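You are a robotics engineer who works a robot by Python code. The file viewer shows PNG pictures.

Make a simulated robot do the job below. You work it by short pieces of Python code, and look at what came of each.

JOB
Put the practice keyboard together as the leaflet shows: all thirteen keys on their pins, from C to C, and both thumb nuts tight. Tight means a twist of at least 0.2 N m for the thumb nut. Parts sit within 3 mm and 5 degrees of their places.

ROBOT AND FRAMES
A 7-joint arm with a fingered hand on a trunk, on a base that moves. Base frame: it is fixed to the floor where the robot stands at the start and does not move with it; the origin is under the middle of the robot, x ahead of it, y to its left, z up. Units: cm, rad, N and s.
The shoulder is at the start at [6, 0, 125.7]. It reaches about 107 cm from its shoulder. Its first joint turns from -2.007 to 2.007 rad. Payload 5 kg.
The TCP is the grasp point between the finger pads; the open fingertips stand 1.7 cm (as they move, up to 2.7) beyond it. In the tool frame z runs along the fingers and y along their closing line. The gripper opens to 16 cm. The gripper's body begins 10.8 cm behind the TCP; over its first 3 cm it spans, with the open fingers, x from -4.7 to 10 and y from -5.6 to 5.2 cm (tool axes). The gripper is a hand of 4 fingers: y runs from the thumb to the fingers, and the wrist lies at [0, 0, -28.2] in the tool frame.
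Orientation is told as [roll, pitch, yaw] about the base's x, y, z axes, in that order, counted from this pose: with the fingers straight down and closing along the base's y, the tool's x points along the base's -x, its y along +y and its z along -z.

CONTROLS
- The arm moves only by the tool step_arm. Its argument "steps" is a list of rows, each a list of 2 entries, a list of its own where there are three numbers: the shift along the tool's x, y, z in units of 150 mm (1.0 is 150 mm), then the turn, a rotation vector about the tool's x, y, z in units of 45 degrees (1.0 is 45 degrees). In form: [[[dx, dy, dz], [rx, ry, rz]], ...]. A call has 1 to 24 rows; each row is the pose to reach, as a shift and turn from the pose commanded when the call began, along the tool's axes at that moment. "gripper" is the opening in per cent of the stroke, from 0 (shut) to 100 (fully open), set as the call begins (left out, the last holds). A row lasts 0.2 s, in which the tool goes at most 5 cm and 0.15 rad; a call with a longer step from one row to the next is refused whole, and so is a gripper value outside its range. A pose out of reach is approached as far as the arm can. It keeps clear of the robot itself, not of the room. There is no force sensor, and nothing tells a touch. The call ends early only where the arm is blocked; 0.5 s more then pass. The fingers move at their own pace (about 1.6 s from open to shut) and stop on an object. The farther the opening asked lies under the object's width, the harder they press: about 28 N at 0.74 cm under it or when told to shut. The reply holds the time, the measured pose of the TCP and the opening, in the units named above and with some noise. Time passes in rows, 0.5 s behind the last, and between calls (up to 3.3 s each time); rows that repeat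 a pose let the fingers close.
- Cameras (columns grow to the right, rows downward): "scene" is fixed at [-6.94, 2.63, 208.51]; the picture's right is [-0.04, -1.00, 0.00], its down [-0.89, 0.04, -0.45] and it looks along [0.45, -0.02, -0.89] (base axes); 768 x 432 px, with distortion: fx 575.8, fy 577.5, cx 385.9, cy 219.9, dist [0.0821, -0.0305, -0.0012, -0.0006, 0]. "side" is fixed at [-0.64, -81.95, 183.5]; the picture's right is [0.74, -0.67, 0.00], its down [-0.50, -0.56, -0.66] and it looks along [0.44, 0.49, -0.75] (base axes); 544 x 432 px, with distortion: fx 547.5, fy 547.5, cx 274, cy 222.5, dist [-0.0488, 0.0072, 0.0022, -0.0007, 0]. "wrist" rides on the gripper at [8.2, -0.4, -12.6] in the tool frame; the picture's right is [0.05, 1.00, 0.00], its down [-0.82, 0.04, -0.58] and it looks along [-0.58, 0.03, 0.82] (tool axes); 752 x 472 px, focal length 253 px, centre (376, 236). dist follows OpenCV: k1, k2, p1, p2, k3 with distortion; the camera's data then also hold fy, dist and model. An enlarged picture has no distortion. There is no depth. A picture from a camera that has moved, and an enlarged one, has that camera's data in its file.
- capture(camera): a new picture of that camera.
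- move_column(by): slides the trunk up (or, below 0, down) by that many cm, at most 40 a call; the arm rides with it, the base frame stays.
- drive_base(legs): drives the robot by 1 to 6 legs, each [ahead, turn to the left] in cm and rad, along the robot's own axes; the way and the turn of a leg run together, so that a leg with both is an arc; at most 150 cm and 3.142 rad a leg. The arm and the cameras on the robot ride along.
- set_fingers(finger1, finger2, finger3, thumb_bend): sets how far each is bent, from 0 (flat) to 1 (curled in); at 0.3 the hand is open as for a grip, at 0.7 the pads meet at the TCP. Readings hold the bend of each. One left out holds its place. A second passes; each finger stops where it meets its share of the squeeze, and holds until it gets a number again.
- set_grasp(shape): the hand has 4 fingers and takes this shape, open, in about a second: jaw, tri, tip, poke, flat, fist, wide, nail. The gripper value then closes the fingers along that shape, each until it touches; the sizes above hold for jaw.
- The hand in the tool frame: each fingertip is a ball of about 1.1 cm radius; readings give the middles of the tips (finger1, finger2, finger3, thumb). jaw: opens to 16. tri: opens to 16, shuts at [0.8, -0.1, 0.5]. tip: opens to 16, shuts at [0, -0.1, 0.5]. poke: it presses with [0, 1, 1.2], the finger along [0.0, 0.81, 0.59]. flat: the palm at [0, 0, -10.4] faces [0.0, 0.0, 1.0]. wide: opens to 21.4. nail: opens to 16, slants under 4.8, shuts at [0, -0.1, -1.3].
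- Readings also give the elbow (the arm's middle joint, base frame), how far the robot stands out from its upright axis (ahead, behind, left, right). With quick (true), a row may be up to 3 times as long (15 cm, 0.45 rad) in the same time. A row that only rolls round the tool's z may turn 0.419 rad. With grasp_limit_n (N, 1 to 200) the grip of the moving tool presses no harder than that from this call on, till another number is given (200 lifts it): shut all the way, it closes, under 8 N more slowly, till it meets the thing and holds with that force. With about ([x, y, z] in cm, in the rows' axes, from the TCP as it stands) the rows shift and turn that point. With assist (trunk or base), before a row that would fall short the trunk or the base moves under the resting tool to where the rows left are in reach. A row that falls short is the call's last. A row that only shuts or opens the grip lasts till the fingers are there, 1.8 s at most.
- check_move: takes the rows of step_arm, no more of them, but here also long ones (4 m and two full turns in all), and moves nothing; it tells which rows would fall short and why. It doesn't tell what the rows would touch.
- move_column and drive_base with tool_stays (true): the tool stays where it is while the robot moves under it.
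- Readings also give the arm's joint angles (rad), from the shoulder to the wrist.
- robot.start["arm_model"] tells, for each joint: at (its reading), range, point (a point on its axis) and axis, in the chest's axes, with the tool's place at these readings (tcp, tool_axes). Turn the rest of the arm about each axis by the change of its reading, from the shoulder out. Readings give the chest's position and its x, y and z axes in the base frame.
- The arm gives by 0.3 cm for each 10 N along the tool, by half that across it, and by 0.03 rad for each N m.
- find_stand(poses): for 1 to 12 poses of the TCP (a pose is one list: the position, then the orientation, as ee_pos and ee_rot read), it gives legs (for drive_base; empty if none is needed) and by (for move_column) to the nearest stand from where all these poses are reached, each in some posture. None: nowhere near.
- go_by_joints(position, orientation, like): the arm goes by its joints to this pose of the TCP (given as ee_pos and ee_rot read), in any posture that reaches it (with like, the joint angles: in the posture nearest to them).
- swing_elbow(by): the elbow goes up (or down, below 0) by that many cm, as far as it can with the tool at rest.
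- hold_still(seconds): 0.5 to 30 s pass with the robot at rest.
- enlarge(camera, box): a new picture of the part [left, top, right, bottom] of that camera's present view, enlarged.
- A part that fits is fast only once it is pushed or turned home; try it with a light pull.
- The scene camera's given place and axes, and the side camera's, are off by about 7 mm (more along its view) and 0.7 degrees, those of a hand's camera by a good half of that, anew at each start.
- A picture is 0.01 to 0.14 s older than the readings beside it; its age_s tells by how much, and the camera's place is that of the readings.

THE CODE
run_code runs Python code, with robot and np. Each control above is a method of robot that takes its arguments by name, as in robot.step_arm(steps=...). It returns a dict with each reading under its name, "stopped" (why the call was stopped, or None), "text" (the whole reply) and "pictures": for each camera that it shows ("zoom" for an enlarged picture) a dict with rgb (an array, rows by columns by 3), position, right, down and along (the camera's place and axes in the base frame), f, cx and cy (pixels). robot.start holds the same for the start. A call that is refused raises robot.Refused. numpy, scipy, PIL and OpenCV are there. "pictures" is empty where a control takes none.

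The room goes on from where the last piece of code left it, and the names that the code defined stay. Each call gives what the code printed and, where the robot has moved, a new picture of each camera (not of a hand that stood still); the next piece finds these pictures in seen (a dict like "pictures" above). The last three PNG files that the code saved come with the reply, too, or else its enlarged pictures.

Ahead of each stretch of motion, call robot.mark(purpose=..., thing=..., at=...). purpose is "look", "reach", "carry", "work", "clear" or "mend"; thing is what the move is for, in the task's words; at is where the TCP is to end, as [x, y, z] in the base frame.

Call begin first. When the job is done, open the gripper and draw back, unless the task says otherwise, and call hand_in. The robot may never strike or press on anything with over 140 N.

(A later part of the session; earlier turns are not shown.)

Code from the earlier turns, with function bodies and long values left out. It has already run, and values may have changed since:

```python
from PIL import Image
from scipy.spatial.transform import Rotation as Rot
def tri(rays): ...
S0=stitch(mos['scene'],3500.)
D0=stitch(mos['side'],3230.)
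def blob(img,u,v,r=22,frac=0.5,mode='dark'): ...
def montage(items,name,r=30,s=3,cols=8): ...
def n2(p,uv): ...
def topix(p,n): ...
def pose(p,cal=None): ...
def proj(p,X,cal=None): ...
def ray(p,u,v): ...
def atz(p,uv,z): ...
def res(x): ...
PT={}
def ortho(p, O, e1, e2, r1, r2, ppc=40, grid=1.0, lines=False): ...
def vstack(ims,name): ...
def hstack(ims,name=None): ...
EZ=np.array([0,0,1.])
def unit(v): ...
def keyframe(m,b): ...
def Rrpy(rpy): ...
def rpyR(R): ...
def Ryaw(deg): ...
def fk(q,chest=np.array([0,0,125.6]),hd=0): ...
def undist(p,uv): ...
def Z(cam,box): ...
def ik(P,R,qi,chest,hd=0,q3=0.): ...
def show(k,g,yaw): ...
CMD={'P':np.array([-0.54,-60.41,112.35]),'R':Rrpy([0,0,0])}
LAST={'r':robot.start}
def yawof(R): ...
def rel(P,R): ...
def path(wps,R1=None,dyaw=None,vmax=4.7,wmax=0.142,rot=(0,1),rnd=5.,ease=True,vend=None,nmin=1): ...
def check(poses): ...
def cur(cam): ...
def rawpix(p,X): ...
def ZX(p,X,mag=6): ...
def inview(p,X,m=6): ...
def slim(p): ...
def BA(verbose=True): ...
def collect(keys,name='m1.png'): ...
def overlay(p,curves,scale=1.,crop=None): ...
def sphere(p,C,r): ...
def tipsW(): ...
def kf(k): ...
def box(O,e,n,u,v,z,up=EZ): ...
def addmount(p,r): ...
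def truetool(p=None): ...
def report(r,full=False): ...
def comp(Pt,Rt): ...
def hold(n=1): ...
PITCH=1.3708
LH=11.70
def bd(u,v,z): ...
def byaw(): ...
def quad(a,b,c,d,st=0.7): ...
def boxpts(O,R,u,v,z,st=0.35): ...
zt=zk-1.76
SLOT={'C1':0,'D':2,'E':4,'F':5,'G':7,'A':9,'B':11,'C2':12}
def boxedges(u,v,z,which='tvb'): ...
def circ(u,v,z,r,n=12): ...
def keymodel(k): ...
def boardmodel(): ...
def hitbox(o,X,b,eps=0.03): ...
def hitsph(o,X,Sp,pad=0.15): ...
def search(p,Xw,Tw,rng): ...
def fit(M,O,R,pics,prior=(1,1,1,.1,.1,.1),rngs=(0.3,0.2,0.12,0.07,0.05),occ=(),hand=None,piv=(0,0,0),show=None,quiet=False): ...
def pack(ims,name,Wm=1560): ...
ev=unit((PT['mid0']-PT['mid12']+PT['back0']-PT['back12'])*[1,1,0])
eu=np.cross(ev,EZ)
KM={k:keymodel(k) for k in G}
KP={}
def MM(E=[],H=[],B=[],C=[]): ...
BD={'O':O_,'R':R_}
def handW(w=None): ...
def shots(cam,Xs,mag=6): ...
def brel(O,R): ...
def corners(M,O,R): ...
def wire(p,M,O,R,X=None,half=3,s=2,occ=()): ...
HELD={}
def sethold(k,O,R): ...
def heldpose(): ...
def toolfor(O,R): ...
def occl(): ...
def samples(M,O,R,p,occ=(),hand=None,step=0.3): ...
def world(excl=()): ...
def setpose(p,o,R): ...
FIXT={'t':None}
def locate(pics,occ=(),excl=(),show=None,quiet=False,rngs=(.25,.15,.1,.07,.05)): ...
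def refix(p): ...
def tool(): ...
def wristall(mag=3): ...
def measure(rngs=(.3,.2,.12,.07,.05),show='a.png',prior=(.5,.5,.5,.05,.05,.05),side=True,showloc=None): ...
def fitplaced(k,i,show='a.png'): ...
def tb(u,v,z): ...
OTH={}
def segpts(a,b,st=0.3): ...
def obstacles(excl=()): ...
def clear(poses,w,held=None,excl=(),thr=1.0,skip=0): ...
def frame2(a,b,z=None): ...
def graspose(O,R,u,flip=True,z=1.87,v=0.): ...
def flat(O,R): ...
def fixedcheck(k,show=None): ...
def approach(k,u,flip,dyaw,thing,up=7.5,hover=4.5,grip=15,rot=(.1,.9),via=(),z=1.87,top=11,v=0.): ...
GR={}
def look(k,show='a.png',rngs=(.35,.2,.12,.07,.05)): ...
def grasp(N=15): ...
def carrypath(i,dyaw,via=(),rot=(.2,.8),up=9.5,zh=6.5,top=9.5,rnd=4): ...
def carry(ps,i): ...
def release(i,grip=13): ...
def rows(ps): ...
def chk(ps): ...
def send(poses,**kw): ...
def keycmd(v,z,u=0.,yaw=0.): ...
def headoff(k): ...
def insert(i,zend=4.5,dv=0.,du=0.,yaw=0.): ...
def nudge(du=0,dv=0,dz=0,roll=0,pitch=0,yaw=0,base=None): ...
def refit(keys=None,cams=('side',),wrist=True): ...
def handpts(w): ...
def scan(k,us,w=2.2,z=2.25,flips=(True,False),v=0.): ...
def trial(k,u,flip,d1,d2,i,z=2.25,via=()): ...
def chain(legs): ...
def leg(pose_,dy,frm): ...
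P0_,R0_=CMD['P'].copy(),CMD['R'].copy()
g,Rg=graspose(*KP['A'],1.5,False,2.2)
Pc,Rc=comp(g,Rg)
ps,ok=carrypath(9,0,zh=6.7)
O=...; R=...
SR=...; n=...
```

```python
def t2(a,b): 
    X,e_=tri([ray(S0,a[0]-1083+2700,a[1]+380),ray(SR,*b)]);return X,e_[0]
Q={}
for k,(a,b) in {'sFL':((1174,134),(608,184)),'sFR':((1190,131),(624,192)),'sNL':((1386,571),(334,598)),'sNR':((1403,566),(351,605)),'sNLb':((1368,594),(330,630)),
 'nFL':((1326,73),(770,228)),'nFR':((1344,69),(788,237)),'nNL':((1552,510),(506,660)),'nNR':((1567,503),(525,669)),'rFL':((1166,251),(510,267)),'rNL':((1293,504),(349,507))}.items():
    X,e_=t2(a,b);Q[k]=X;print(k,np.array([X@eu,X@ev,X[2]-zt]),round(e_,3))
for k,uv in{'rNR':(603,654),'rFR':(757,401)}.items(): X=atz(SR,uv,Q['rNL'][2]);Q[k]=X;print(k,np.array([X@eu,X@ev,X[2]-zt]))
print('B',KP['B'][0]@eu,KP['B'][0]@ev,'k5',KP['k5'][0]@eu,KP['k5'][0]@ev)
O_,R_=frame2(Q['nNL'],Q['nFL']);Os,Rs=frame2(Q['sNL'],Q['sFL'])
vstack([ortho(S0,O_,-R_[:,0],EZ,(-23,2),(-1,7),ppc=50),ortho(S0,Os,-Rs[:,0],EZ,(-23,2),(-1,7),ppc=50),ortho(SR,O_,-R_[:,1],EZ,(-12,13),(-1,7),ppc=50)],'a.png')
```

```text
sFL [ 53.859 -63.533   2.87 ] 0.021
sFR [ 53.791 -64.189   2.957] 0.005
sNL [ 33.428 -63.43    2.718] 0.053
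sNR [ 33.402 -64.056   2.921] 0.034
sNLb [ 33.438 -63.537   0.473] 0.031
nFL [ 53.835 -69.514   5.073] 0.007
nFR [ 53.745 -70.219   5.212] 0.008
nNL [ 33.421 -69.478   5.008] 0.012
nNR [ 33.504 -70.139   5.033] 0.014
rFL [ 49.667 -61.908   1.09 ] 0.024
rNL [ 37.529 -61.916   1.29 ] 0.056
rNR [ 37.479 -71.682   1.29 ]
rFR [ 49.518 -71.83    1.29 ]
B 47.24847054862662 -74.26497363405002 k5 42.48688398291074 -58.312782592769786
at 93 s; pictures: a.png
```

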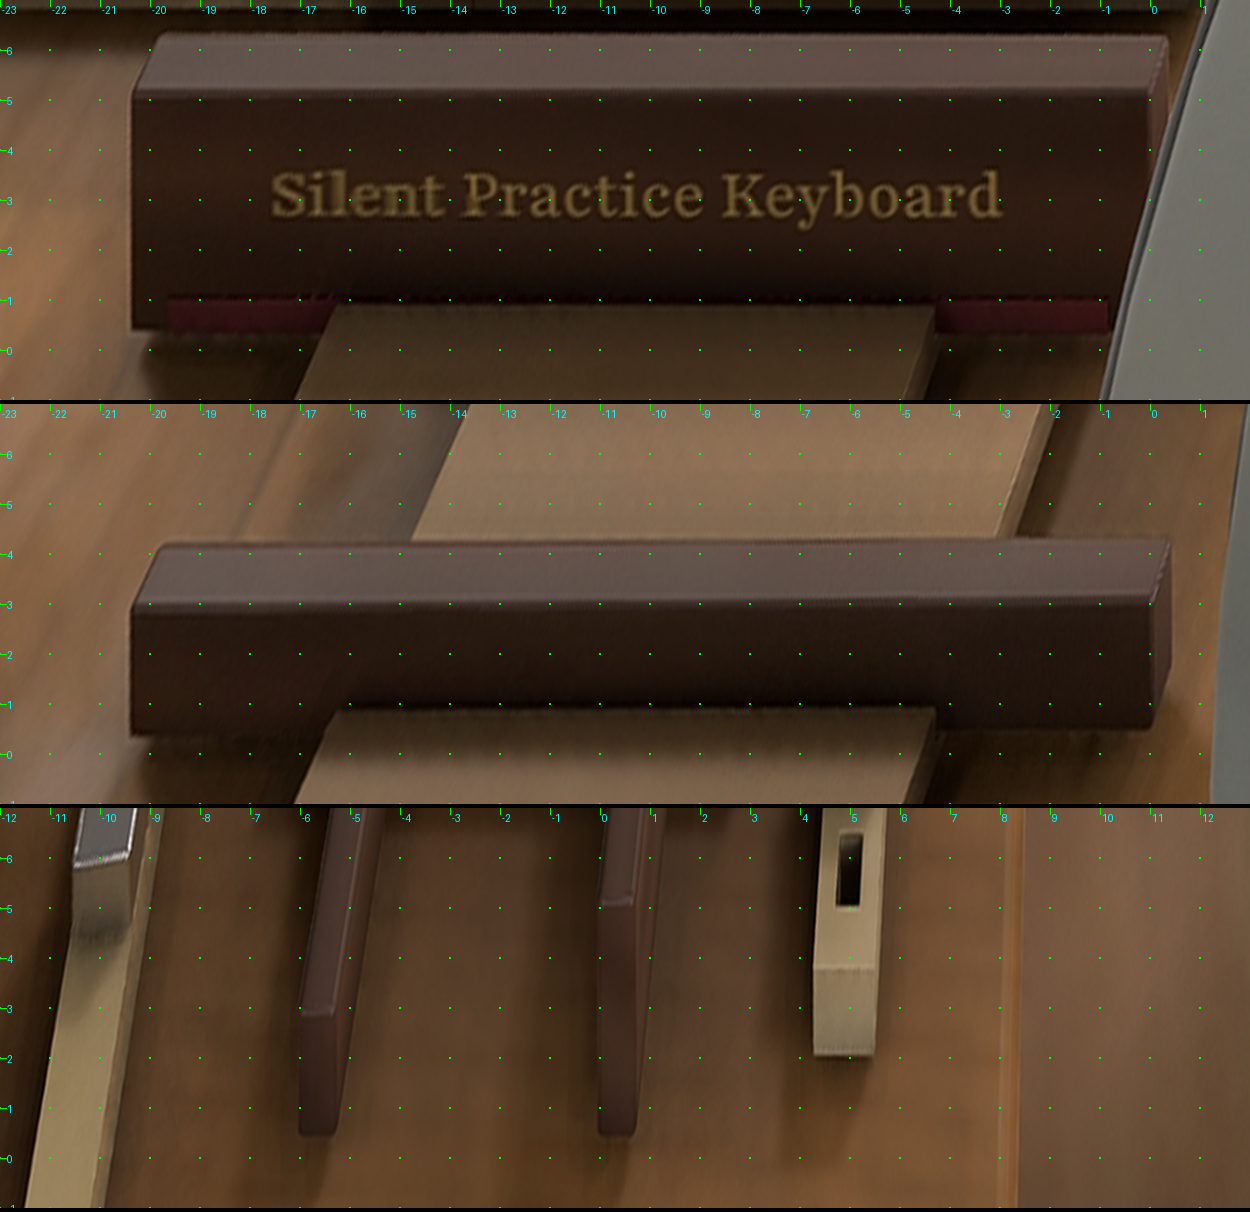

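```python
def plate(h): 
    b=((-10.2,10.2),(-.39,.39),(0,h));return MM(E=boxedges(*b),B=[b])
KM['slip']=plate(2.55);KM['name']=plate(4.7)
Rt_=np.array([eu,ev,EZ]).T
for k,v in(('slip',-63.85),('name',-69.85)):
    OTH[k]=fit(KM[k],tb(43.62,v,zt+.4),Rt_,[S0,SR],prior=(.3,.3,.1,.02,.01,.02),rngs=(.2,.12,.07),show={'slip':'a.png','name':'b.png'}[k])
KM['rack']=MM(B=[((37.5,49.6),(-71.8,-61.9),(0,1.2))]);OTH['rack']=(zt*EZ,Rt_)
KM['nut']=MM(B=[((-1.45,1.45),(-1.45,1.45),(0,1.6))]);KM['n1']=KM['n2']=KM['nut']
for k in('n1','n2'):OTH[k]=(PT[k]*[1,1,0]+zt*EZ,Rt_)
X,e_=tri([ray(S0,1305*2.5,163*2.5),ray(D0,1298*2,935*2)]);print('chair corner',X,X@eu,X@ev,e_)
for uv in[(1305,163),(1255,95),(1210,25)]: Y=atz(S0,np.array(uv)*2.5,X[2]);print(Y@eu,Y@ev)
scan('B',[-8.6,-8.45,-8.3,-8.15,-8,-7.5],flips=(False,));scan('k5',[-1.5,1.5,4.3,-7.5]);
g,Rg=graspose(*flat(*KP['B']),-8.3,False,2.2);print(g,rpyR(Rg));print(robot.find_stand(poses=[list(g)+list(rpyR(Rg))])['text'])
```

```text
fit d [-0.012  0.014  0.035] [-0.008  0.001 -0.001] sd [0.013 0.005 0.011] [0.003 0.002 0.001] inl 336 / 469
fit d [-0.048 -0.005  0.01 ] [-0.003 -0.002 -0.002] sd [0.013 0.006 0.01 ] [0.002 0.002 0.001] inl 322 / 512
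chair corner [ 70.166 -75.886  71.208] 51.313353611279695 -89.7151504043877 [np.float64(6.912180245710497), np.float64(6.912180245710508)]
58.904252458705024 -92.87892771557792
69.05590066335294 -91.63578068276748
79.85945397135345 -91.03710545477924
B flip False [(-8.6, 0.69, 'name'), (-8.45, 0.54, 'name'), (-8.3, 0.39, 'name'), (-8.15, 0.24, 'name'), (-8, 0.09, 'name'), (-7.5, -0.41, 'name')]
k5 flip True [(-1.5, -1.07, 'k4'), (1.5, -1.07, 'k4'), (4.3, -1.07, 'k4'), (-7.5, -0.74, 'k4')]
k5 flip False [(-1.5, -0.28, 'k4'), (1.5, -1.23, 'k4'), (4.3, -0.6, 'slip'), (-7.5, -0.58, 'k4')]
[ 70.846 -59.996  82.118] [ 0.065  0.    -2.917]
legs: [[0.0, -0.588], [27.04, 0.0], [0.0, 0.588]]
by: 0.0
at 93 s; pictures: scene, wrist, side, a.png, b.png
```

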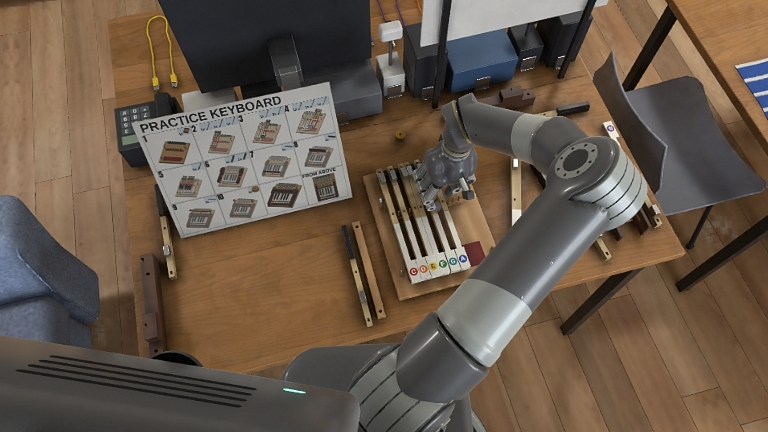

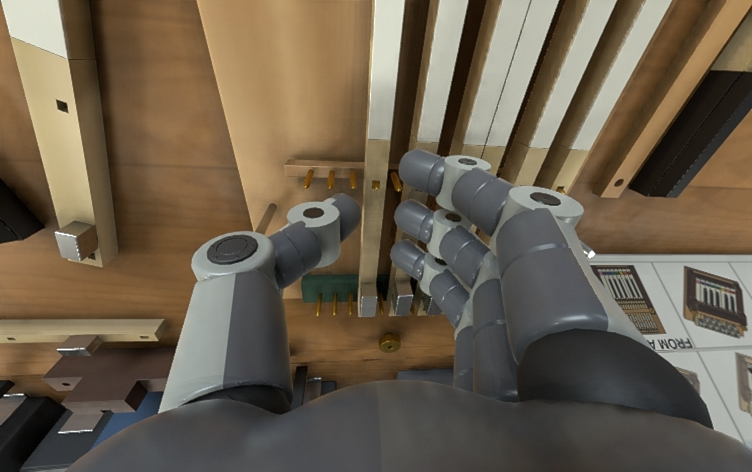

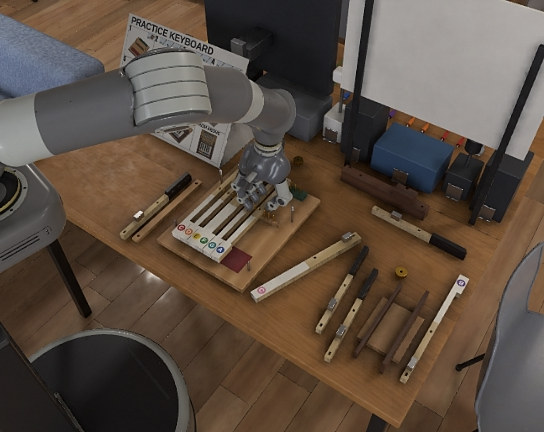

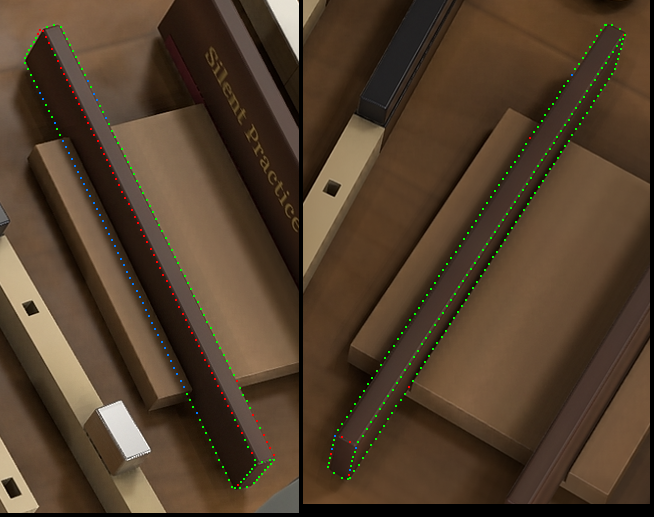

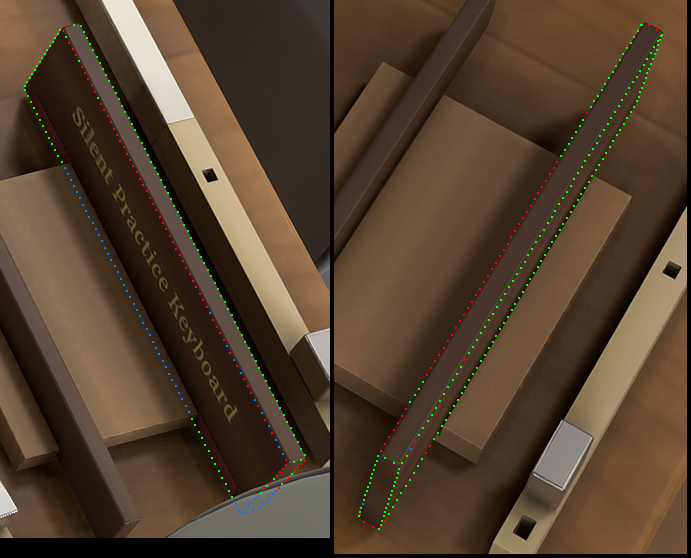

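```python
cv=np.array([(1390,590),(1360,690),(1352,740),(1325,820),(1305,880),(1298,935),(1305,985),(1325,1025),(1352,1060)])*2.
cv=np.vstack([np.linspace(a,b,20) for a,b in zip(cv[:-1],cv[1:])])
CH=[]
for uv in[(1305,163),(1280,130),(1255,95),(1230,60),(1210,25)]:
    best=min((tri([ray(S0,*(np.array(uv)*2.5)),ray(D0,*c)]) for c in cv),key=lambda t:t[1][0]);X=best[0];print(uv,round(X@eu,1),round(X@ev,1),round(X[2],1),round(best[1][0],2));CH.append(X)
print([round(atz(S0,(1305*2.5,163*2.5),z)@ev,1) for z in(75,80,85,90)])
Image.new('RGB',(8,8)).save('dummy.png')
```

```text
(1305, 163) 54.1 -85.7 81.3 0.04
(1280, 130) 58.4 -84.7 81.9 0.02
(1255, 95) 63.2 -84.1 82.1 0.07
(1230, 60) 68.1 -83.8 81.2 0.39
(1210, 25) 72.7 -84.4 78.6 2.23
[np.float64(-90.2), np.float64(-86.6), np.float64(-83.1), np.float64(-79.5)]
at 93 s; pictures: dummy.png
```

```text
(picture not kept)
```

```python
def drive(legs,**kw):
    P,R=truetool();eP=CMD['R'].T@(P-CMD['P']);eR=CMD['R'].T@R
    r=robot.drive_base(legs=legs,**kw);LAST['r']=r;p=r['pictures'].get('wrist') or cur('wrist');P,R=truetool(p)
    CMD['R']=R@eR.T;CMD['P']=P-CMD['R']@eP
    print('drive',r['stopped'],r['robot x, y, heading'],r['chest position'],'pos',P,'yaw',yawof(R));return r
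send(path([CMD['P']+[0,0,8]]))
g,Rg=graspose(*flat(*KP['B']),-8.3,False,2.2)
robot.mark(purpose='reach',thing='B key',at=list(g))
r=drive([[16.5,-0.9]]);print(r['text'])
```

```text
t 94.2 stop None pos [ 58.54 -13.3   94.54] err [ 0.02 -0.1  -0.04] roterr [-0.002 -0.002  0.001] open 2.07 q [ 0.98  1.01  0.95  1.78 -1.21  1.08 -1.74] chest 125.69
  tips [[2.99, 2.09, 0.62], [-0.01, 2.14, 0.63], [-3.03, 2.07, 0.62], [-0.04, -2.32, 0.37]]
drive None [14.54, -6.78, -0.904] [14.36, -7.0, 125.72] pos [ 40.199 -61.21   94.565] yaw -37.6427743887923
time: 97.2
ee_pos: [40.27, -61.11, 94.48]
ee_rot: [0.088, -0.005, -0.656]
opening: 2.08
shape: jaw
bend: [0.65, 0.65, 0.65, 0.65]
fingertips: [[2.99, 2.09, 0.62], [-0.01, 2.14, 0.63], [-3.03, 2.07, 0.62], [-0.04, -2.32, 0.37]]
joint angles: [0.976, 1.014, 0.948, 1.773, -1.208, 1.077, -1.74]
elbow: [10.91, -44.97, 143.96]
trunk travel left (down, up): [-86.6, 12.4]
robot x, y, heading: [14.54, -6.78, -0.904]
stands out: [65.0, 30.2, 34.5, 35.0]
chest position: [14.36, -7.0, 125.72]
chest axes: [[0.619, -0.7854, 0.0], [0.7854, 0.619, 0.0001], [-0.0001, -0.0001, 1.0]]
at 97 s; pictures: scene, wrist, side
```

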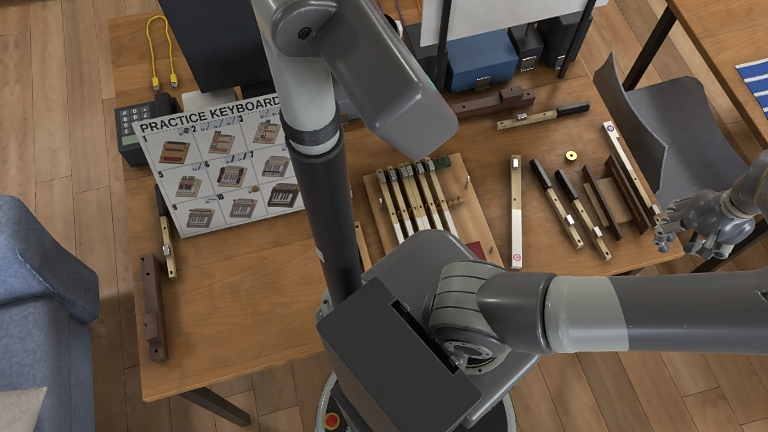

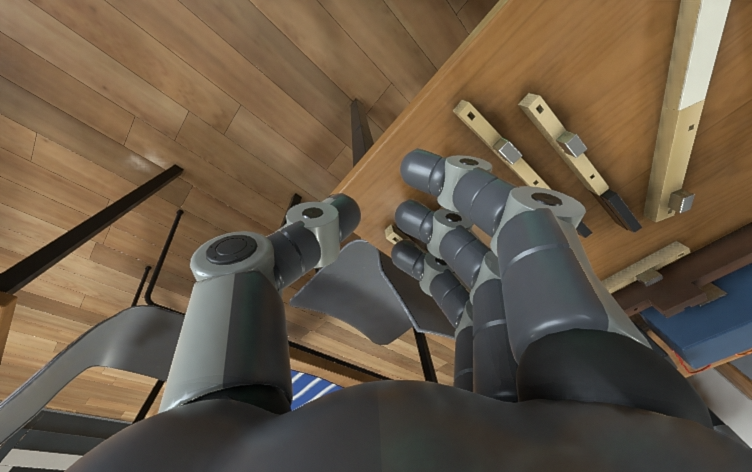

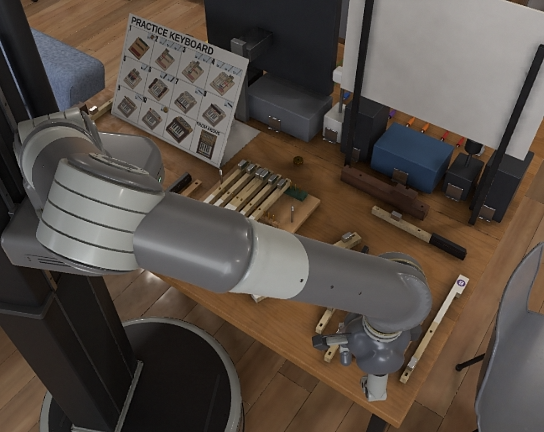

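```python
def armW():
    r=LAST['r'];hd=r['robot x, y, heading'][2];c=np.array(r['chest position']);_,_,J=fk(np.array(r['joint angles']),c,hd);out=[]
    for a,b,rr in[(J[1],J[3],7.),(J[3],J[5],6.)]:
        out+=[np.r_[p,rr] for p in np.linspace(a,b,14)]
    Rz=Rot.from_euler('z',hd).as_matrix();out+=[np.r_[c+Rz@np.array([x,y,-14]),8] for x in(-4,2,9) for y in(-6,2,11)]
    return np.array(out)
_hW=handW
def handW(w=None): return np.vstack([_hW(w),armW()])
fixedcheck('B')
approach('B',-8.3,False,-129,'B key',z=2.15,grip=14,up=0.3,top=12,hover=5)
```

```text
B fixed cams fit d [-0.001 -0.002  0.001] [-0.002  0.001  0.   ] sd [0.007 0.004 0.006] [0.002 0.001 0.   ] inl 660 / 745
clearance {('name', 'hand'): (0.4, 21)}
20 every row is in reach
t 101.6 stop None pos [ 70.91 -60.03  86.97] err [ 0.06 -0.03 -0.1 ] roterr [-0.006  0.004  0.001] open 2.21 q [ 0.11  1.25  0.56  1.09 -1.03  1.1   0.69] chest 125.4
  tips [[3.0, 2.19, 0.56], [0.01, 2.25, 0.64], [-3.0, 2.28, 0.71], [0.01, -2.46, 0.39]]
 cam fit d [-0.086 -0.123 -0.03 ] [-0.003 -0.     0.002] sd [0.024 0.023 0.035] [0.001 0.001 0.001] inl 259 / 314
 key fit d [0.06  0.057 0.026] [ 0.     0.001 -0.001] sd [0.009 0.005 0.013] [0.002 0.002 0.   ] inl 286 / 375
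 true-cmd [ 0.116  0.107 -0.064] [-0.003  0.005 -0.002]
at 102 s; pictures: scene, wrist, side, a.png
```

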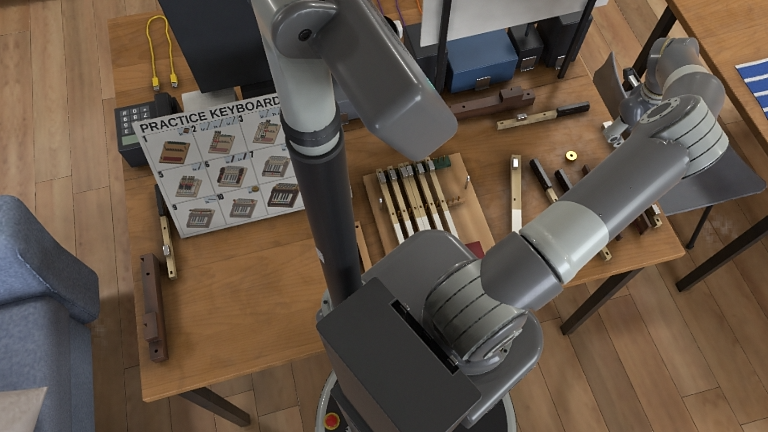

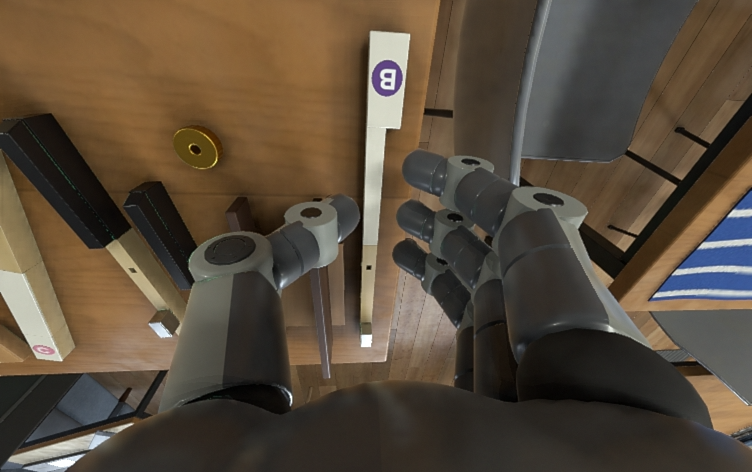

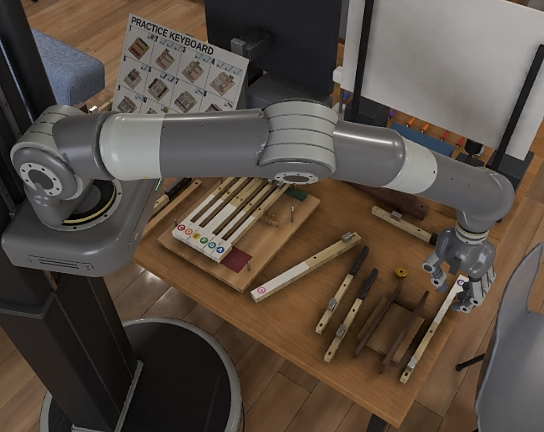

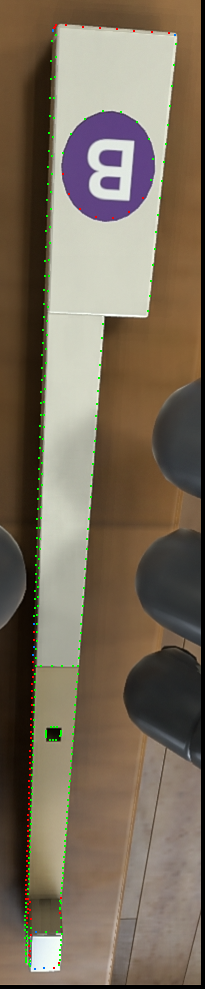

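```python
grasp(28)
ps,ok=carrypath(11,180,zh=7.2,top=10.5,up=10.5,rot=(.17,.85))
```

```text
t 102.6 stop None pos [ 70.63 -60.21  82.13] err [-0.06 -0.02 -0.  ] roterr [ 0.001 -0.001  0.001] open 2.24 q [ 0.11  1.34  0.56  1.04 -1.05  1.05  0.7 ] chest 125.42
  tips [[3.0, 2.19, 0.56], [0.01, 2.25, 0.64], [-3.0, 2.28, 0.71], [0.01, -2.46, 0.39]]
t 103.7 stop None pos [ 70.65 -60.18  82.09] err [-0.04  0.   -0.05] roterr [ 0.    -0.001  0.002] open 0.88 q [ 0.11  1.34  0.56  1.04 -1.05  1.04  0.7 ] chest 125.41
  tips [[3.01, 1.36, 0.52], [-0.06, 1.45, 0.62], [-3.03, 1.34, 0.54], [-0.02, -1.68, 0.46]]
 cam fit d [-0.005 -0.05  -0.048] [-0.001 -0.     0.001] sd [0.028 0.028 0.033] [0.001 0.001 0.001] inl 135 / 173
 key fit d [-0.044  0.119  0.034] [ 0.053 -0.001 -0.004] sd [0.007 0.004 0.01 ] [0.002 0.002 0.   ] inl 309 / 355
 in tool [-8.099 -0.157  2.134] [-0.009  0.008 -0.007] true-cmd [-0.047  0.055  0.003]
clearance {('name', 'hand'): (0.19, 1)}
28 every row is in reach
at 104 s; pictures: scene, wrist, side, a.png
```

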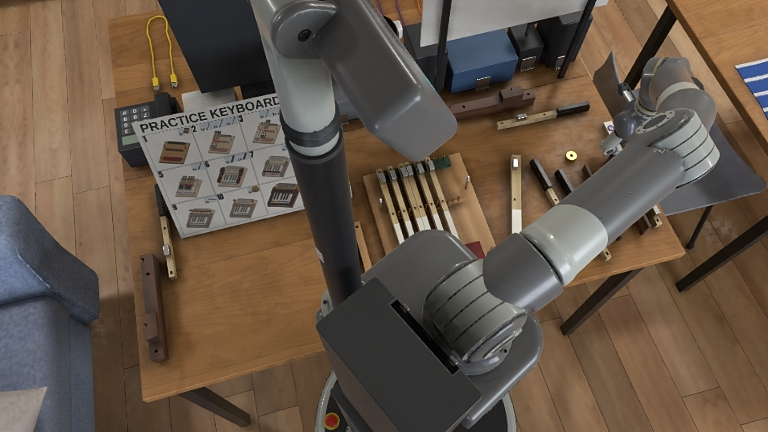

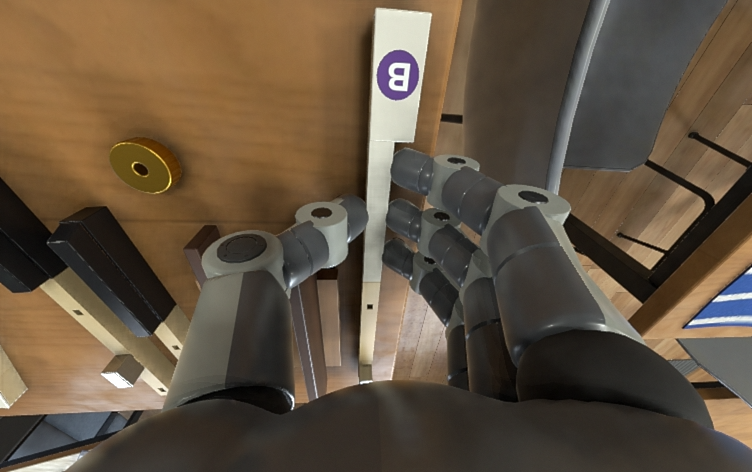

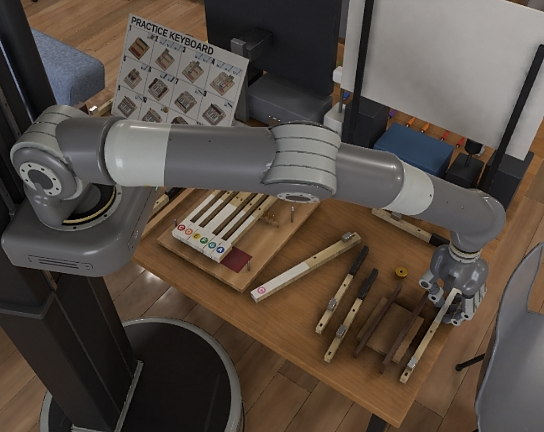

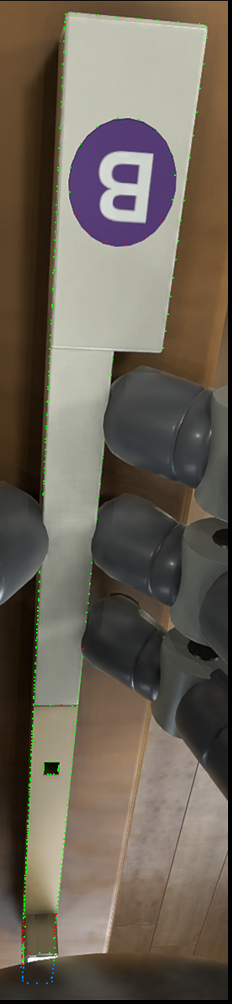

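```python
g,Rg=toolfor(bd(0,-PITCH*11,7.2),BD['R'])
robot.mark(purpose='carry',thing='B key',at=list(toolfor(bd(0,-PITCH*11,4.6),BD['R'])[0]))
send(path([CMD['P']+0.3*eu+[0,0,2],CMD['P']+0.3*eu+[0,0,7.5]],vend=2,rnd=1))
def heldfit(cams=('side',),rngs=(.8,.6,.4,.3,.2,.12,.07,.05),show='a.png',prior=(.3,.3,.5,.06,.06,.03)):
    k=HELD['k'];M=KM[k];O,R=heldpose();cs=corners(M,O,R);pics=shots('wrist',cs,4)
    if FIXT['t']==LAST['r']['time']: pics=[refix(p) for p in pics]
    for c in cams:pics+=shots(c,cs)
    piv=-HELD['R'].T@HELD['o']
    O,R=fit(M,O,R,pics,hand=handW(),rngs=rngs,piv=piv,show=show,occ=occl(),prior=prior);sethold(k,O,R);print('in tool',HELD['o'],'tilt',Rot.from_matrix(flat(O,R)[1].T@R).as_rotvec())
FIXT['t']=None;locate(wristall(),occ=[(KM['B'],*heldpose())]);heldfit()
```

```text
t 104.8 stop None pos [ 71.18 -60.1   89.51] err [ 0.2   0.02 -0.13] roterr [-0.    -0.004  0.001] open 0.82 q [ 0.12  1.21  0.58  1.1  -1.01  1.12  0.67] chest 125.41
  tips [[3.01, 1.36, 0.52], [-0.06, 1.45, 0.62], [-2.94, 1.26, 0.72], [-0.03, -1.63, 0.38]]
fit d [-0.018  0.033  0.006] [-0.001  0.    -0.   ] sd [0.035 0.039 0.047] [0.001 0.001 0.001] inl 27 / 377
fit d [ 0.586 -0.026  1.137] [-0.072 -0.002 -0.002] sd [0.014 0.003 0.025] [0.003 0.002 0.   ] inl 362 / 689
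in tool [-8.679 -0.354  0.959] tilt [-0.018  0.     0.   ]
at 105 s; pictures: scene, wrist, side, a.png
```

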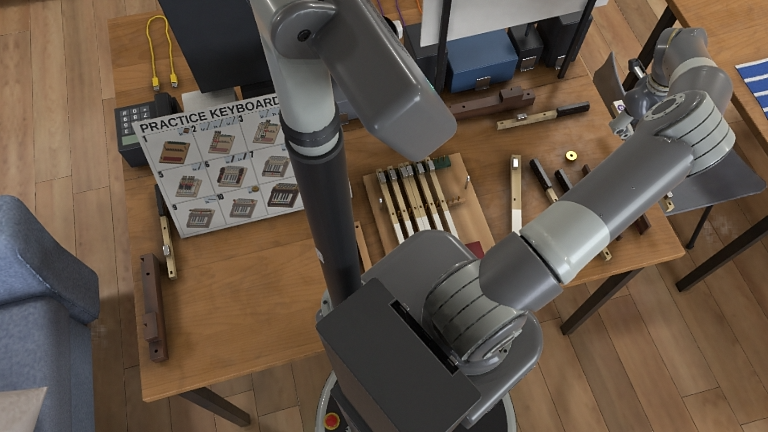

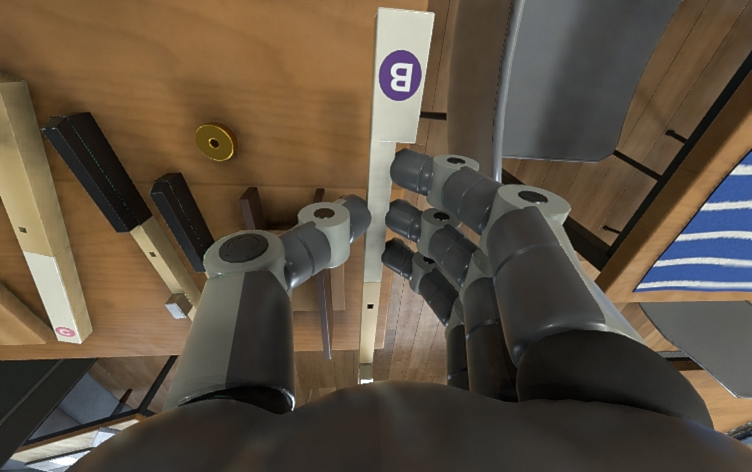

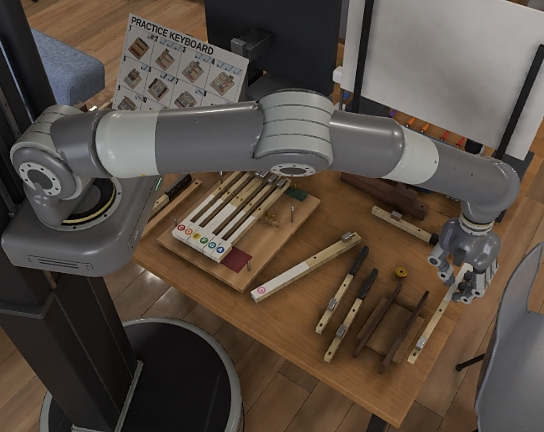

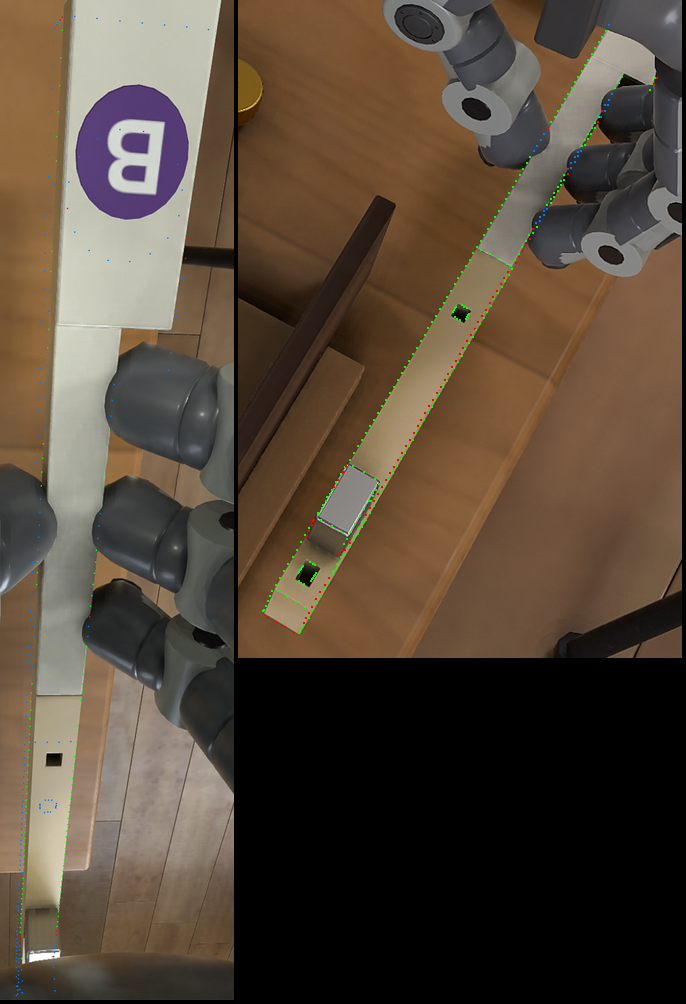

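```python
NF=np.diag([-1.,1,-1])
HELD.update(o=np.array([-8.099,-.157,2.134]),R=(NF@Rot.from_rotvec([-.03,0.008,-.007]).as_matrix()).T);FIXT['t']=None
heldfit(cams=(),rngs=(.2,.12,.07,.05));heldfit(rngs=(.2,.12,.07,.05));print(Rot.from_matrix(NF@HELD['R'].T).as_rotvec())
```

```text
fit d [-0.014  0.013  0.017] [ 0.029  0.005 -0.002] sd [0.009 0.003 0.017] [0.002 0.002 0.   ] inl 302 / 356
in tool [-8.075 -0.099  2.156] tilt [ 0.063  0.007 -0.   ]
fit d [-0.052  0.001 -0.035] [ 0.   -0.01 -0.  ] sd [0.009 0.003 0.021] [0.002 0.002 0.   ] inl 321 / 657
in tool [-8.045 -0.098  2.109] tilt [ 0.063 -0.004  0.   ]
[-0.001  0.014 -0.009]
at 105 s; pictures: a.png
```

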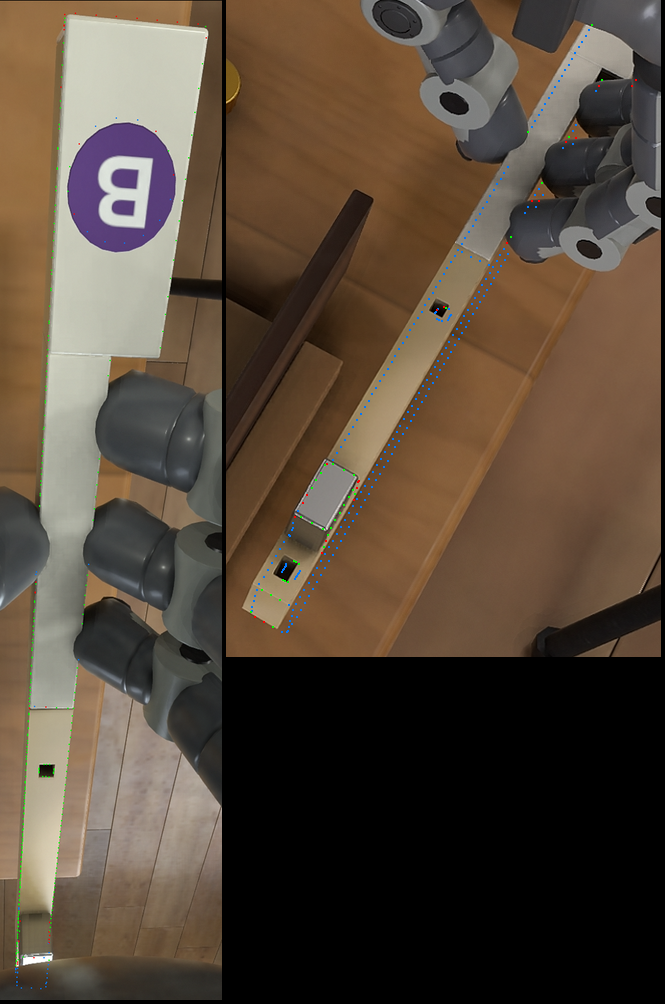

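```python
g,Rg=toolfor(bd(0,-PITCH*11,7.2),BD['R'])
ps=path([CMD['P']+[-1.5,1.5,3],g+[0,0,3.3],g],Rg,dyaw=180,rot=(.02,.9),rnd=4);c=clear(ps,1.26,held='B',thr=2);t=chk(ps);print(len(ps),t)
if c>.5 and 'every' in t:
    send(ps)
```

```text
clearance {('pins', 'held'): (1.71, 26), ('A', 'held'): (1.8, 26)}
26 every row is in reach
t 105.8 stop None pos [ 69.52 -58.24  92.18] err [ 0.16 -0.13  0.  ] roterr [-0.005 -0.    -0.001] open 0.82 q [ 0.18  1.13  0.64  1.25 -1.06  1.1   0.55] chest 125.85
  tips [[3.01, 1.36, 0.52], [-0.06, 1.45, 0.62], [-2.94, 1.26, 0.72], [-0.03, -1.63, 0.38]]
t 110.9 stop None pos [ 49.88 -18.15  89.07] err [-0.13 -0.06 -0.27] roterr [-0.001  0.001 -0.005] open 0.83 q [ 0.17  0.89  0.9   2.45 -1.7   0.78 -0.91] chest 125.85
  tips [[3.01, 1.36, 0.52], [-0.01, 1.34, 0.66], [-3.02, 1.28, 0.57], [-0.03, -1.63, 0.38]]
at 111 s; pictures: scene, wrist, side
```

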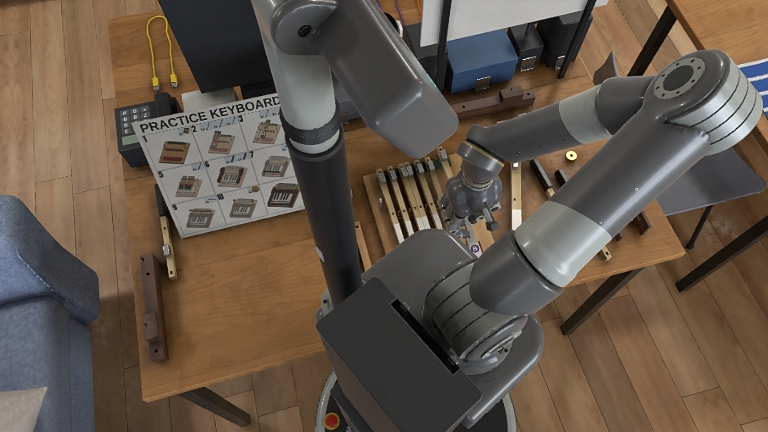

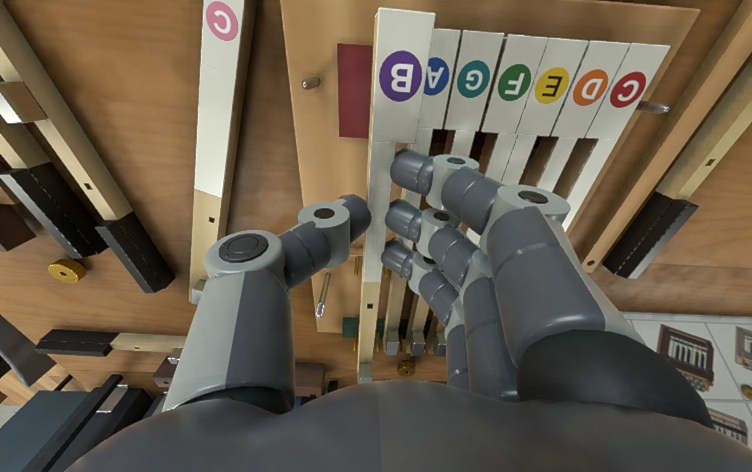

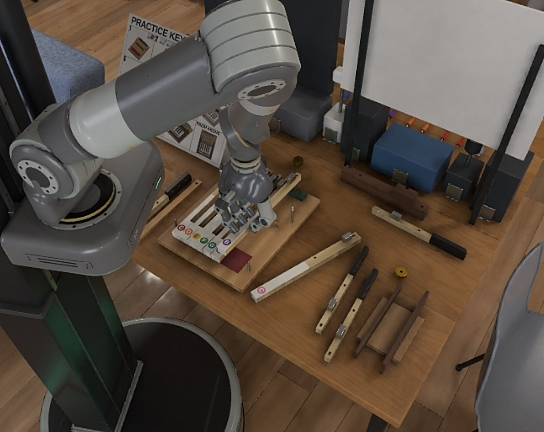

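```python
measure(rngs=(.4,.3,.2,.12,.07,.05),showloc='b.png');
```

```text
cam fit d [-0.042 -0.064 -0.189] [ 0.001 -0.001  0.   ] sd [0.004 0.003 0.003] [0. 0. 0.] inl 851 / 1128
 key fit d [ 0.086 -0.022 -0.116] [-0.081  0.029 -0.002] sd [0.006 0.002 0.007] [0.002 0.001 0.   ] inl 543 / 663
 key mid [ -0.064 -15.256   7.002] back [ 11.63  -15.349   6.642] rot [-0.082  0.031 -0.007] | in tool [-8.079 -0.264  2.219]
 board side fit d [-0.03  -0.006 -0.   ] [-0.    -0.     0.002] sd [0.013 0.01  0.001] [0.    0.    0.001] inl 114 / 135
at 111 s; pictures: b.png, a.png
```

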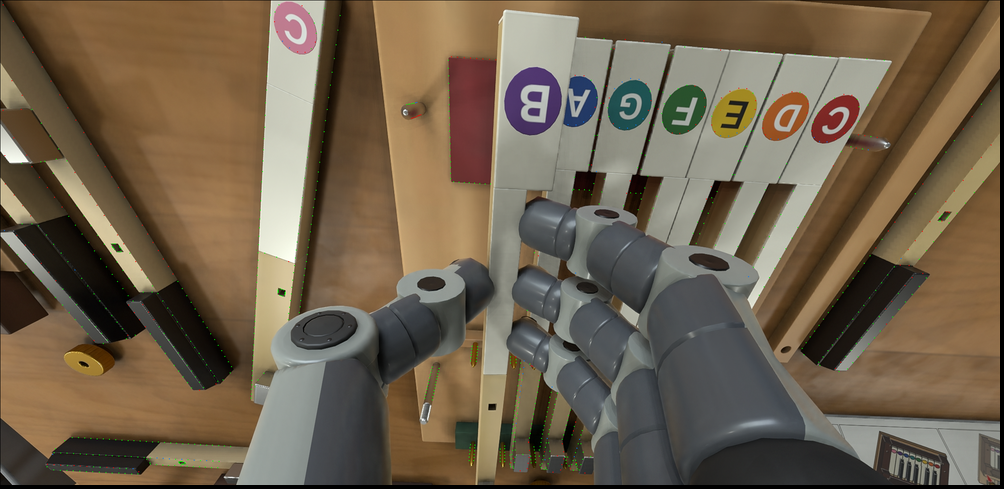

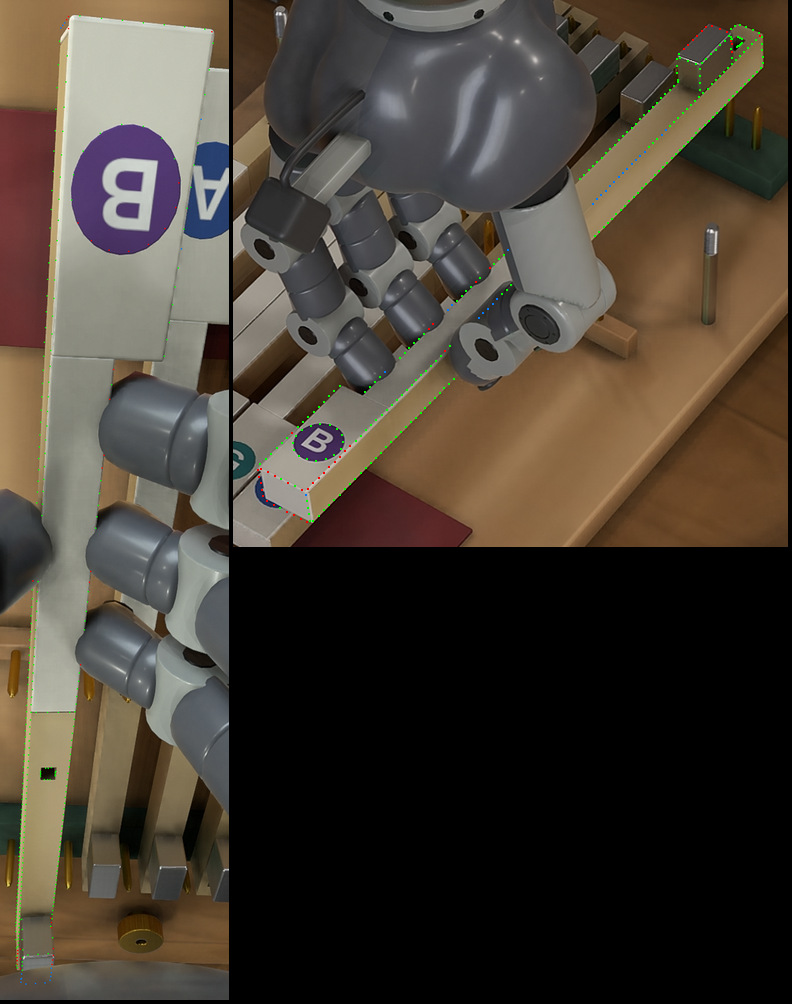

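```python
def prealign(i,z=5.85,**kw):
    O,R=heldpose();z0=brel(O,R)[0][2];P1,R1=keycmd(-PITCH*i,z,**kw);Pm,Rm=keycmd(-PITCH*i,(z+z0)/2,**kw)
    send([(Pm,Rm),(P1,R1),(P1,R1)]);return measure()
def insert(i,zend=4.5,dv=0.,du=0.,yaw=0.):
    O,R=heldpose();z0=brel(O,R)[0][2];zs=([(z0+5.85)/2,5.8] if z0>6.1 else [])+[5.65]+list(np.linspace(5.35,zend,3))
    ps=[keycmd(-PITCH*i+dv,z,du,yaw) for z in zs];clear(ps,1.26,excl=['pins',HELD['k']],thr=.5);send(ps)
    O,R=measure();t,w_=brel(O,R);b=BD['R'].T@(O+R@[LH,0,0]-BD['O']);fr=t[2]+w_[1]*(17 if HELD['k'] in SLOT else 12)
    ok=max(t[2],b[2])<zend+0.3 and abs(t[1]+PITCH*i)<.1 and abs(b[1]+PITCH*i)<.1 and fr<4.72;print('front z',round(fr,2),'ON PINS' if ok else 'CHECK');return ok
prealign(11,u=-0.02);
```

```text
t 112.0 stop None pos [ 49.89 -18.12  87.8 ] err [-0.1   0.03 -0.14] roterr [-0.001 -0.003  0.003] open 0.83 q [ 0.23  0.94  0.88  2.43 -1.69  0.7  -0.99] chest 125.84
  tips [[3.01, 1.36, 0.52], [-0.01, 1.34, 0.66], [-3.02, 1.28, 0.57], [-0.03, -1.63, 0.38]]
 cam fit d [0.073 0.072 0.006] [ 0.    -0.001  0.   ] sd [0.004 0.003 0.003] [0. 0. 0.] inl 818 / 1106
 key fit d [-0.005 -0.011  0.011] [ 0.001 -0.001 -0.001] sd [0.006 0.002 0.007] [0.002 0.001 0.   ] inl 496 / 640
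 key mid [ -0.088 -15.074   5.814] back [ 11.612 -14.997   5.855] rot [ 0.001 -0.004  0.006] | in tool [-8.076 -0.273  2.207]
 board side fit d [-0.036 -0.006 -0.   ] [ 0.    -0.     0.002] sd [0.013 0.01  0.001] [0.    0.    0.001] inl 117 / 135
at 112 s; pictures: scene, wrist, side, a.png
```

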